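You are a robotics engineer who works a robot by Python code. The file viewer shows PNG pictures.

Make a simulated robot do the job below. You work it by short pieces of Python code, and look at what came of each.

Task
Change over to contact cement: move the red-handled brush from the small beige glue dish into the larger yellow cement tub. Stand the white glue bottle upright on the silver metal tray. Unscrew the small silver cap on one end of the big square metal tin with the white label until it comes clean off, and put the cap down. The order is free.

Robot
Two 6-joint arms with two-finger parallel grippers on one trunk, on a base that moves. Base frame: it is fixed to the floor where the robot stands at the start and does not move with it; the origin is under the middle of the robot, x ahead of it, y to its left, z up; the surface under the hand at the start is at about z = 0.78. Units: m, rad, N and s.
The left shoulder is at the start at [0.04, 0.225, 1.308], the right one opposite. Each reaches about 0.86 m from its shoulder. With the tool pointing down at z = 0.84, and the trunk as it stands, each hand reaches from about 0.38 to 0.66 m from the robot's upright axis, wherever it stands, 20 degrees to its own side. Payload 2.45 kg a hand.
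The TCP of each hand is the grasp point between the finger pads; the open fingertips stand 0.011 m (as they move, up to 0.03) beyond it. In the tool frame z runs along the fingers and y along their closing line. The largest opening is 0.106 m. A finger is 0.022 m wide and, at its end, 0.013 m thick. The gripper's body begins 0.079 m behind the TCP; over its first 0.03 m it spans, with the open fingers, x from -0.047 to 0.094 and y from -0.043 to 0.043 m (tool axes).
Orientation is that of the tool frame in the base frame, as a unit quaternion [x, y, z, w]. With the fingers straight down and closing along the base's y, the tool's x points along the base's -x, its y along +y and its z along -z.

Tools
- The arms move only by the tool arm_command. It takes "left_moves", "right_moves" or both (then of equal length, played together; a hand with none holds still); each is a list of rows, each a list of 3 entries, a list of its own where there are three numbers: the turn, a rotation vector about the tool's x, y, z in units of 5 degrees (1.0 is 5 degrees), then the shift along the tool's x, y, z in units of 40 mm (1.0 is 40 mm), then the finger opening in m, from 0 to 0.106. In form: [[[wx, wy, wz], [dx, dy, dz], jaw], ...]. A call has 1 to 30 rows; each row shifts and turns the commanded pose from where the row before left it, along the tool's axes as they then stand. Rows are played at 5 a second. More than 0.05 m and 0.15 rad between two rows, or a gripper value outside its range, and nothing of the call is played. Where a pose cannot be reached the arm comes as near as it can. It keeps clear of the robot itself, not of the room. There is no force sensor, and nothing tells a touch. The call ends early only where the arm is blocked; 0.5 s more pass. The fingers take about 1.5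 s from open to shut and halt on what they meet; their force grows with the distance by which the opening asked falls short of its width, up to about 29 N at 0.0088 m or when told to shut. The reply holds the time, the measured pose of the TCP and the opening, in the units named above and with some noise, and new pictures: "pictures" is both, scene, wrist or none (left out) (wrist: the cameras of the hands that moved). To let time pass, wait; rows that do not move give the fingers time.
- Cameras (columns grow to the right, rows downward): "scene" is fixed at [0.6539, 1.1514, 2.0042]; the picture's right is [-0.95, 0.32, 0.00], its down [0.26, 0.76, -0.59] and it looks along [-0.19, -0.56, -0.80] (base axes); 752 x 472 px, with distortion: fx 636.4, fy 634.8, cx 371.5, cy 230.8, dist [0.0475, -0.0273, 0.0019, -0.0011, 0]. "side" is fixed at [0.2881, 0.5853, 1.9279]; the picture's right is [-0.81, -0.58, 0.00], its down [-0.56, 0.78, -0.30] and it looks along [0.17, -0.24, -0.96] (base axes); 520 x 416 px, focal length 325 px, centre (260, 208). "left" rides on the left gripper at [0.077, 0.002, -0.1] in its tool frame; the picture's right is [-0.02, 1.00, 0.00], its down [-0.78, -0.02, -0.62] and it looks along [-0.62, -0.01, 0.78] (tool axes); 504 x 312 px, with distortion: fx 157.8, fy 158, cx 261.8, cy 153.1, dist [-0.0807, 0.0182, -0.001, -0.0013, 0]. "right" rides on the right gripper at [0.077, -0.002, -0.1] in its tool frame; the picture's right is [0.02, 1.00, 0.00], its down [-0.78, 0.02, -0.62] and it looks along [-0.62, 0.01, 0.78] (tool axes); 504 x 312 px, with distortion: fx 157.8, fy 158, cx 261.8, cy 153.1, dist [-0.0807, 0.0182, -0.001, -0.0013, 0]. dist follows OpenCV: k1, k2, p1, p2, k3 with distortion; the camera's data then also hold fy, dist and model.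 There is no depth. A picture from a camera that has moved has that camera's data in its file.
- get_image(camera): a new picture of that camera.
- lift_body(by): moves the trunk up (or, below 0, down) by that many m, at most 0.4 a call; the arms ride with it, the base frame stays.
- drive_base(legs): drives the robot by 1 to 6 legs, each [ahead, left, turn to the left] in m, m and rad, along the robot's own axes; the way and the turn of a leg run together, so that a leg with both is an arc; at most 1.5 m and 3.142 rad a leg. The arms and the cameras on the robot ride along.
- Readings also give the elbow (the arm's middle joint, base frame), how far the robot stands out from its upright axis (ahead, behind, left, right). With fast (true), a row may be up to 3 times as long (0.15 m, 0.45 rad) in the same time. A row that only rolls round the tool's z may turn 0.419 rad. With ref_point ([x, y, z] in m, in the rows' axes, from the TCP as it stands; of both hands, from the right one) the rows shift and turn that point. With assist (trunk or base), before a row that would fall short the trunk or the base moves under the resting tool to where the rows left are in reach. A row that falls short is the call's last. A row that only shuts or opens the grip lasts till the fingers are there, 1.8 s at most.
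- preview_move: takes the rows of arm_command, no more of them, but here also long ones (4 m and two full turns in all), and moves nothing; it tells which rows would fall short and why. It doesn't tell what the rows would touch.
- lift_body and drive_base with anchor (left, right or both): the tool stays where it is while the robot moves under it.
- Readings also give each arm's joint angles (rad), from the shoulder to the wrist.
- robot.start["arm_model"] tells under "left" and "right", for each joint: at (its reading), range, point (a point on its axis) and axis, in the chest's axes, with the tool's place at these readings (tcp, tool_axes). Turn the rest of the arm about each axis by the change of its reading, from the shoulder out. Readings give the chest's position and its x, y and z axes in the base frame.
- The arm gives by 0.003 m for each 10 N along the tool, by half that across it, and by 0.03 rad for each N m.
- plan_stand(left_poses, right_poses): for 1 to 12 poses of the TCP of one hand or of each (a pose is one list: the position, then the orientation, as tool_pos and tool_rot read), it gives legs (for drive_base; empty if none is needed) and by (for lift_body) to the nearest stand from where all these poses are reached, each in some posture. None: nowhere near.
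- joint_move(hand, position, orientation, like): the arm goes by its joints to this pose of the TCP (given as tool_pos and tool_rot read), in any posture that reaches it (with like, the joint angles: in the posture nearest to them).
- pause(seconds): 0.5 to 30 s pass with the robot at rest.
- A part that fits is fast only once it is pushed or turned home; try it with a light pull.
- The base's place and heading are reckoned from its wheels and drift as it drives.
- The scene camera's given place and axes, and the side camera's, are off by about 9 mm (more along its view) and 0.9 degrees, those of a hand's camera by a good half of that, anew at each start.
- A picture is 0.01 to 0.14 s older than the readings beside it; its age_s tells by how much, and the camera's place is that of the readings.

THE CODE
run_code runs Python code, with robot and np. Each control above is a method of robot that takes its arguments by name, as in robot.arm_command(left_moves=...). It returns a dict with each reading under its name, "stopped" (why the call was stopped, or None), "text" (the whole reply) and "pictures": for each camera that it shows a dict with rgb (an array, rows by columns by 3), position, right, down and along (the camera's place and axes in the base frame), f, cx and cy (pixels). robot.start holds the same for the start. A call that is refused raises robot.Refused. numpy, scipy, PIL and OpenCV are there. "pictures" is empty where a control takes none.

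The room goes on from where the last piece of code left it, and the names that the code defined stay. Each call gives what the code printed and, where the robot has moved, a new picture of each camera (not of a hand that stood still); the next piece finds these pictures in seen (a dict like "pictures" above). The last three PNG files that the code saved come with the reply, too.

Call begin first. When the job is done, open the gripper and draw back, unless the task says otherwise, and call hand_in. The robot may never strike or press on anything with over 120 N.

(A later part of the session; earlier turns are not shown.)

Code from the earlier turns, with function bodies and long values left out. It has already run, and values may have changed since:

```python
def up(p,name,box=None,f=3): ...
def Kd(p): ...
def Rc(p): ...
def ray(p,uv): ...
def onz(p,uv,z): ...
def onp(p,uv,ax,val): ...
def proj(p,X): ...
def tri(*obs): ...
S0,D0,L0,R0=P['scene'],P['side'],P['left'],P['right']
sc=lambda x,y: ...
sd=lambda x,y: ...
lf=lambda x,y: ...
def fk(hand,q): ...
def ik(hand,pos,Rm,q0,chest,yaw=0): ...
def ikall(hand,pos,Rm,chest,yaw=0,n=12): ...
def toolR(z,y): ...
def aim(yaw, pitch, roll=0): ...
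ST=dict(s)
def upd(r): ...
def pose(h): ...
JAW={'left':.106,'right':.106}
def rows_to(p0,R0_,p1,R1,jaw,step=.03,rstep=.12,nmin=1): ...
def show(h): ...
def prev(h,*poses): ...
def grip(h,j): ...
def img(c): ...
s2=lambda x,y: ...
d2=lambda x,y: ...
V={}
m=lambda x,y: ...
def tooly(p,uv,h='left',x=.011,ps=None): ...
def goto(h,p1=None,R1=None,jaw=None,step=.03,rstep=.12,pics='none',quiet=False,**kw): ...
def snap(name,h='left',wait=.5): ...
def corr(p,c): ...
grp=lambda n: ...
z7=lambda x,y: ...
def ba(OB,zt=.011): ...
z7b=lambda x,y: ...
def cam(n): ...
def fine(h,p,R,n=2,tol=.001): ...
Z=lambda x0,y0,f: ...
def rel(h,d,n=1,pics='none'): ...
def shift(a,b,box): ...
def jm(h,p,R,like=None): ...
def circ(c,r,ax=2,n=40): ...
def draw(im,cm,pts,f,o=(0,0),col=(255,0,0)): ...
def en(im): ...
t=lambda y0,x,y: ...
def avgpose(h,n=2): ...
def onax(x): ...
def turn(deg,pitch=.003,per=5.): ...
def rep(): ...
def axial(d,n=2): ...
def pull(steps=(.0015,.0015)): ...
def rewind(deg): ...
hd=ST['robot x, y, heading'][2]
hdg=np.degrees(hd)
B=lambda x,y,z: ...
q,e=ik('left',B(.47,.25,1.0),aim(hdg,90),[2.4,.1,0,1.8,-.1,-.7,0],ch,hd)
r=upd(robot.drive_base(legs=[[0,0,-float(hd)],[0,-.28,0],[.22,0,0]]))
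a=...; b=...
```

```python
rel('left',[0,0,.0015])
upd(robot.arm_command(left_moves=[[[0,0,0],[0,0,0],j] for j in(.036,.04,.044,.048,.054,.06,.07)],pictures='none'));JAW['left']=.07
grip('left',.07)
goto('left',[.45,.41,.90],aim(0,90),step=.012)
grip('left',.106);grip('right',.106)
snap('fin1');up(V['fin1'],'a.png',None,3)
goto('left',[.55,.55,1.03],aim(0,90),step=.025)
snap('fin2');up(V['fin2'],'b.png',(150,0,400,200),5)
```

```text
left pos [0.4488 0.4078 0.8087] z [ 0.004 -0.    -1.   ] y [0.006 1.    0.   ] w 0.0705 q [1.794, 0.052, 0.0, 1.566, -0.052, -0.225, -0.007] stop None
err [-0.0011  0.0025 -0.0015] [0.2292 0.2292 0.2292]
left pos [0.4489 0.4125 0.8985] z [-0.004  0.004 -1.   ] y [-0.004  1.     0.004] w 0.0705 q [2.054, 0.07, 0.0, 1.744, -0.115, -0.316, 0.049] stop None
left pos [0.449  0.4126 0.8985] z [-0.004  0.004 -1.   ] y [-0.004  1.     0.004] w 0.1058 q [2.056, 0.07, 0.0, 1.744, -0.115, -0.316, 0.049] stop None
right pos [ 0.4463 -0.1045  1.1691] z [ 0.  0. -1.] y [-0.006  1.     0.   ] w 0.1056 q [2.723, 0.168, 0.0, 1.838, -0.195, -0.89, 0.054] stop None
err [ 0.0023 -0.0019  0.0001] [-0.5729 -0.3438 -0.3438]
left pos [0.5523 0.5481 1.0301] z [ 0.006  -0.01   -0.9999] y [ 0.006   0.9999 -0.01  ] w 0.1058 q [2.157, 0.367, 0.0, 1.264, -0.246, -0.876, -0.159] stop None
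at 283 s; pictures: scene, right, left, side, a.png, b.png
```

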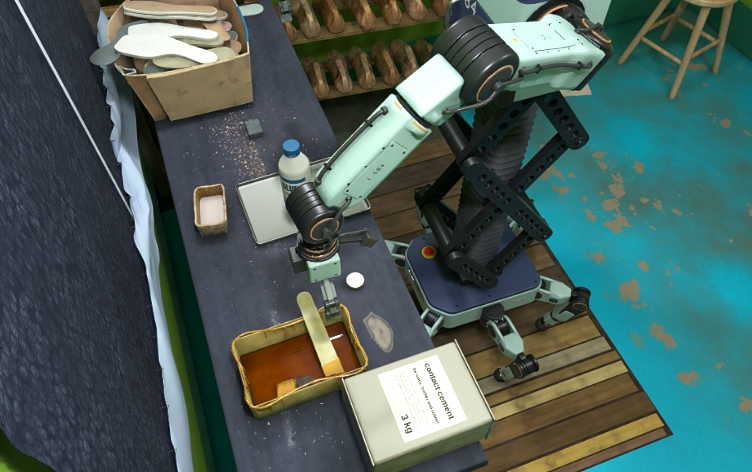

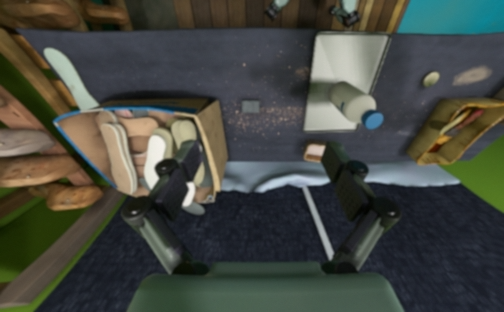

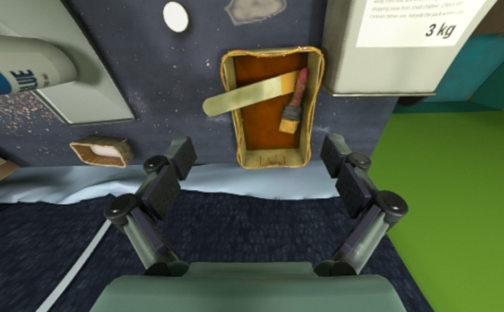

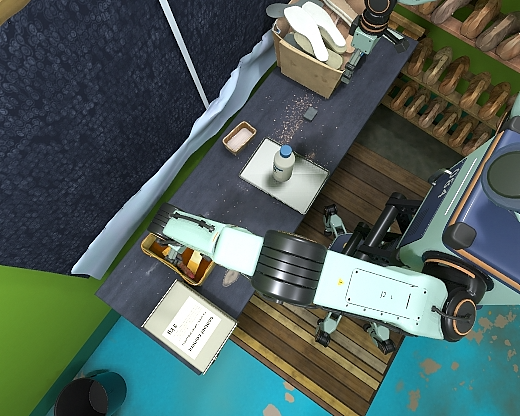

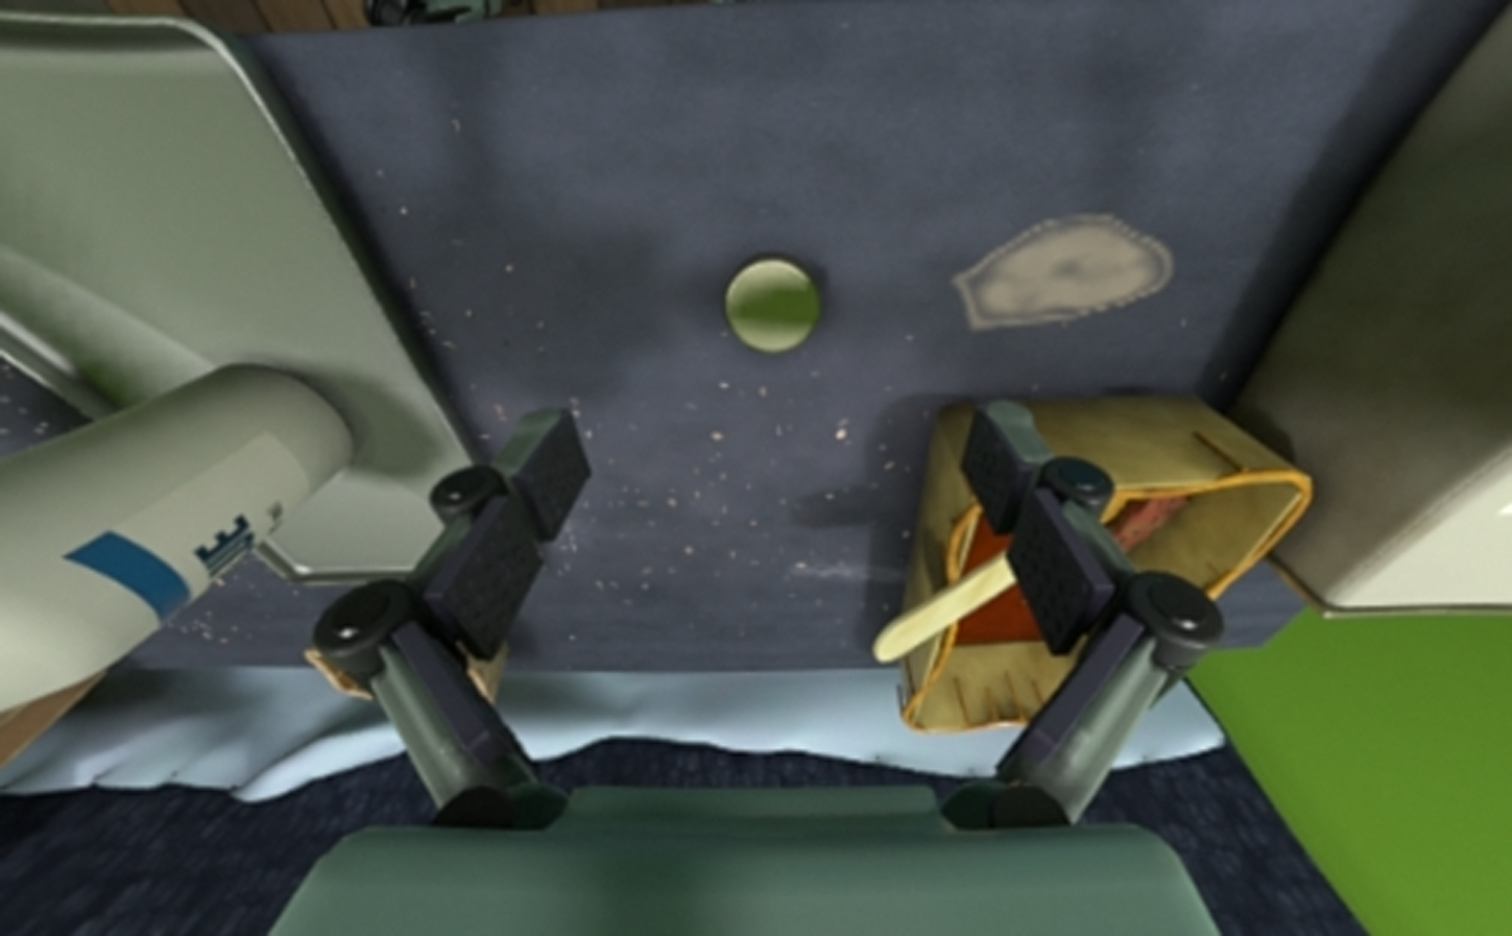

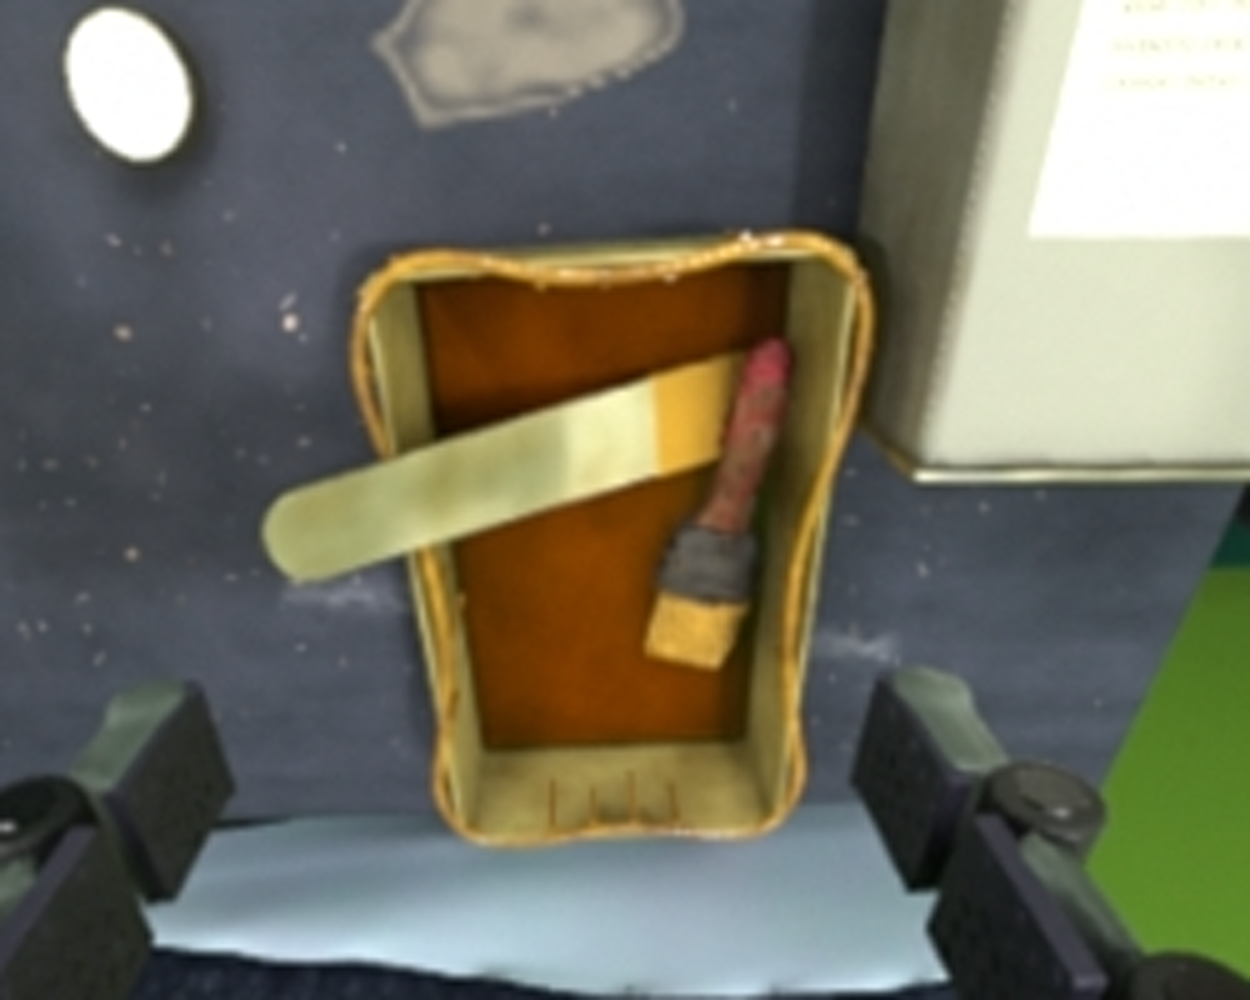

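```python
goto('left',[.45,.46,1.13],aim(0,90),step=.025)
upd(robot.drive_base(legs=[[-.2,0,0]]));upd(robot.pause(seconds=2));show('left');show('right')
F=img('scene');up(np.hstack([S0['rgb'][:,80:520],F['rgb'][:,80:520]]),'a.png',None,2)
for n,bx in(('dish',(190,215,230,238)),('tray',(235,200,275,248)),('tub',(228,335,262,420)),('tin',(345,410,470,470)),('box',(90,0,255,125)),('block',(240,115,268,142))): print(n,shift(S0,F,bx))
```

```text
err [-0.0007  0.0019  0.0019] [0.1146 0.     0.    ]
left pos [0.4493 0.4619 1.1319] z [ 0.     0.002 -1.   ] y [0.    1.    0.002] w 0.1058 q [2.641, 0.262, 0.0, 1.834, -0.318, -0.817, 0.093] stop None
left pos [0.2485 0.4604 1.13  ] z [-0.002 -0.002 -1.   ] y [ 0.002  1.    -0.002] w 0.1058 q [2.639, 0.264, 0.0, 1.834, -0.318, -0.819, 0.093] stop None
right pos [ 0.2427 -0.106   1.1717] z [-0.002  0.    -1.   ] y [0. 1. 0.] w 0.1056 q [2.723, 0.168, 0.0, 1.84, -0.197, -0.89, 0.054] stop None
dish [ 0.0148 -0.7793]
tray [-0.4982  0.5625]
tub [0.0054 0.0676]
tin [-0.071   0.0523]
box [ 0.0281 -0.0451]
block [ 0.3928 -0.5707]
at 291 s; pictures: scene, right, left, side, a.png
```

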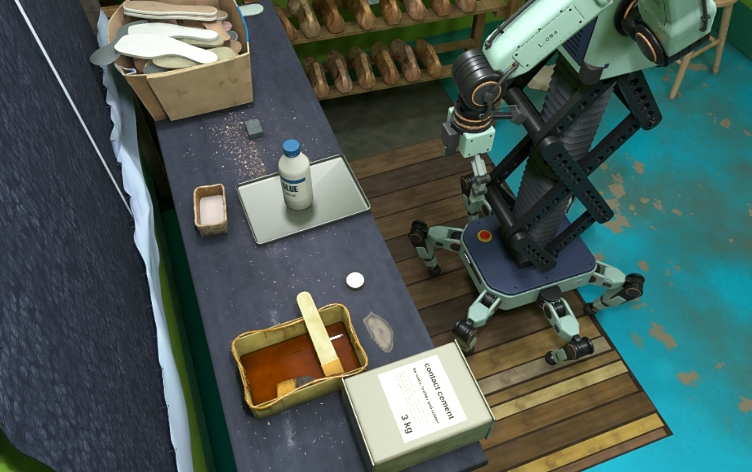

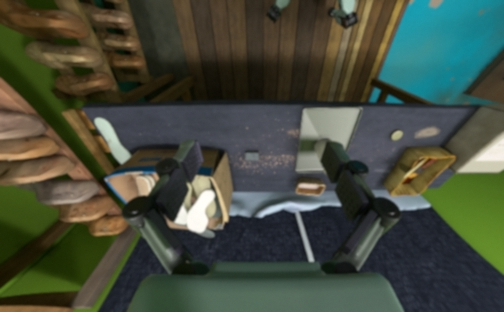

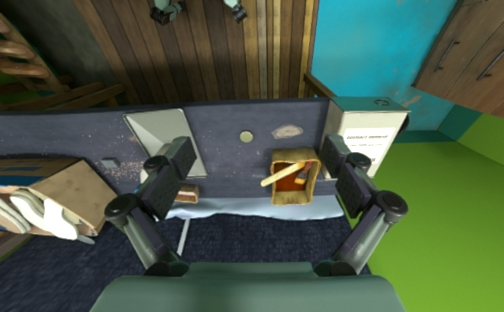

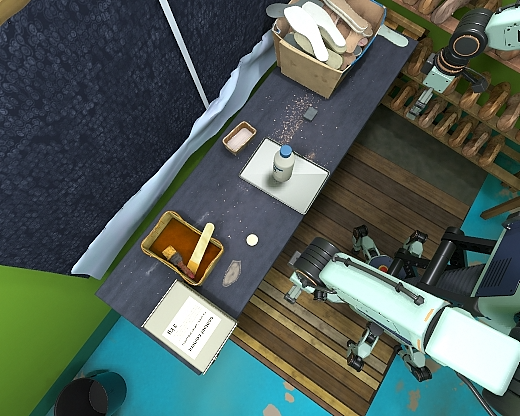

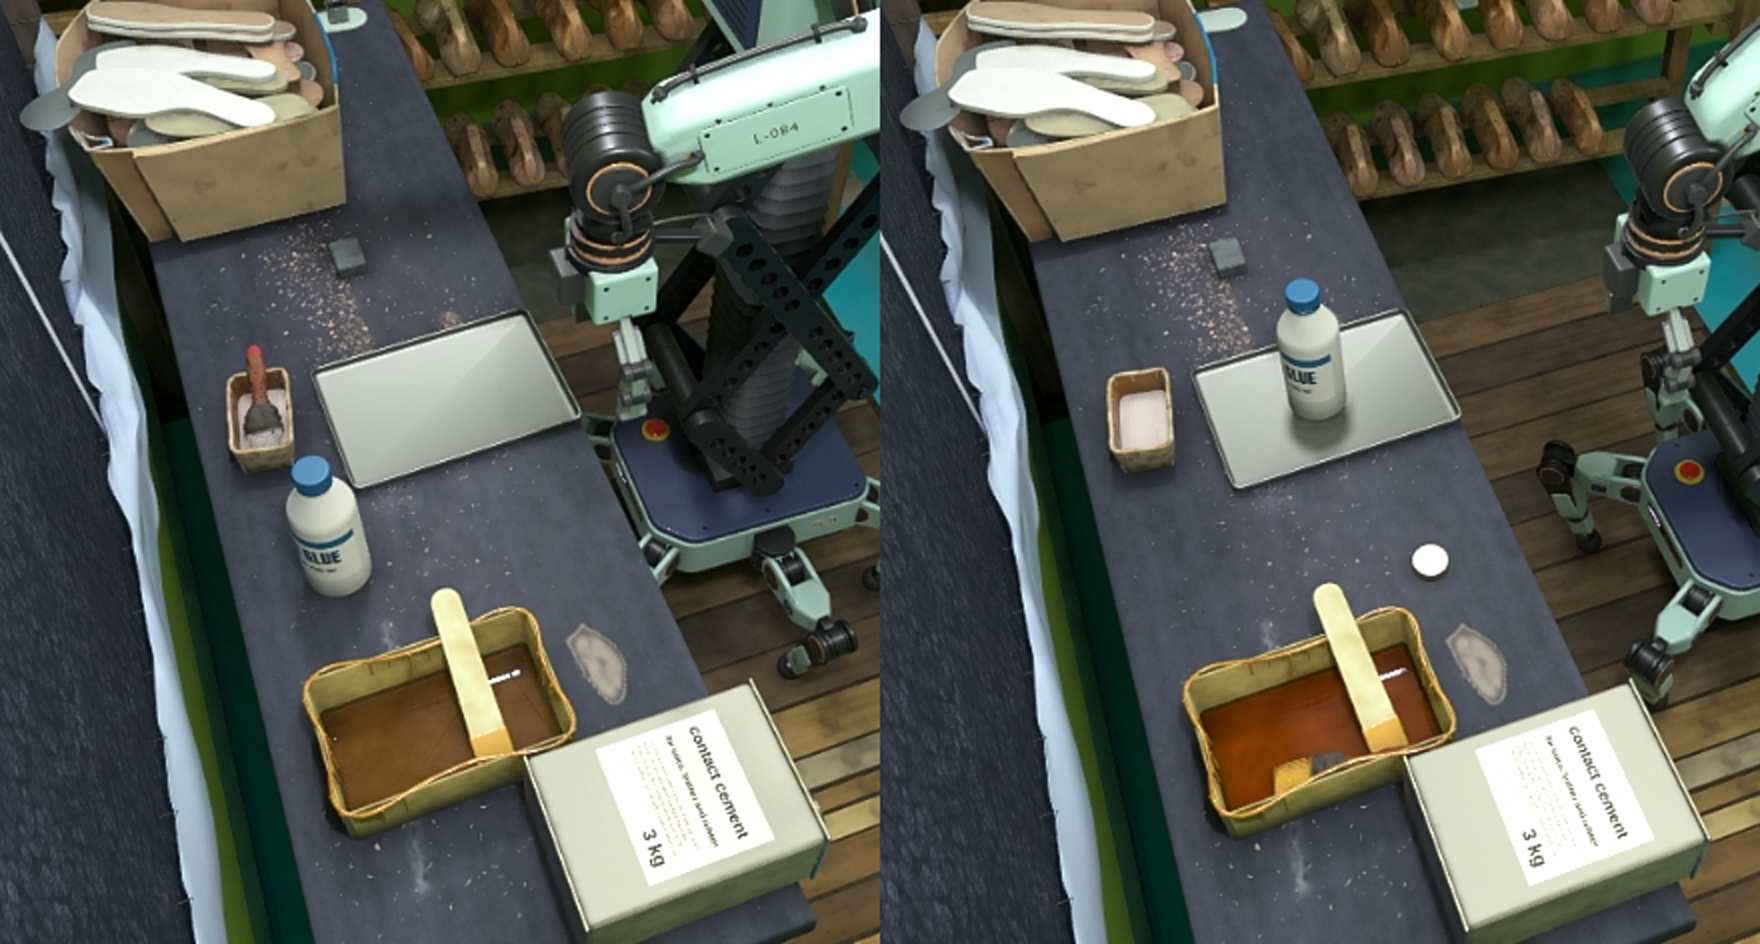

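Request:
hand_in()

```text
Handed in.
```

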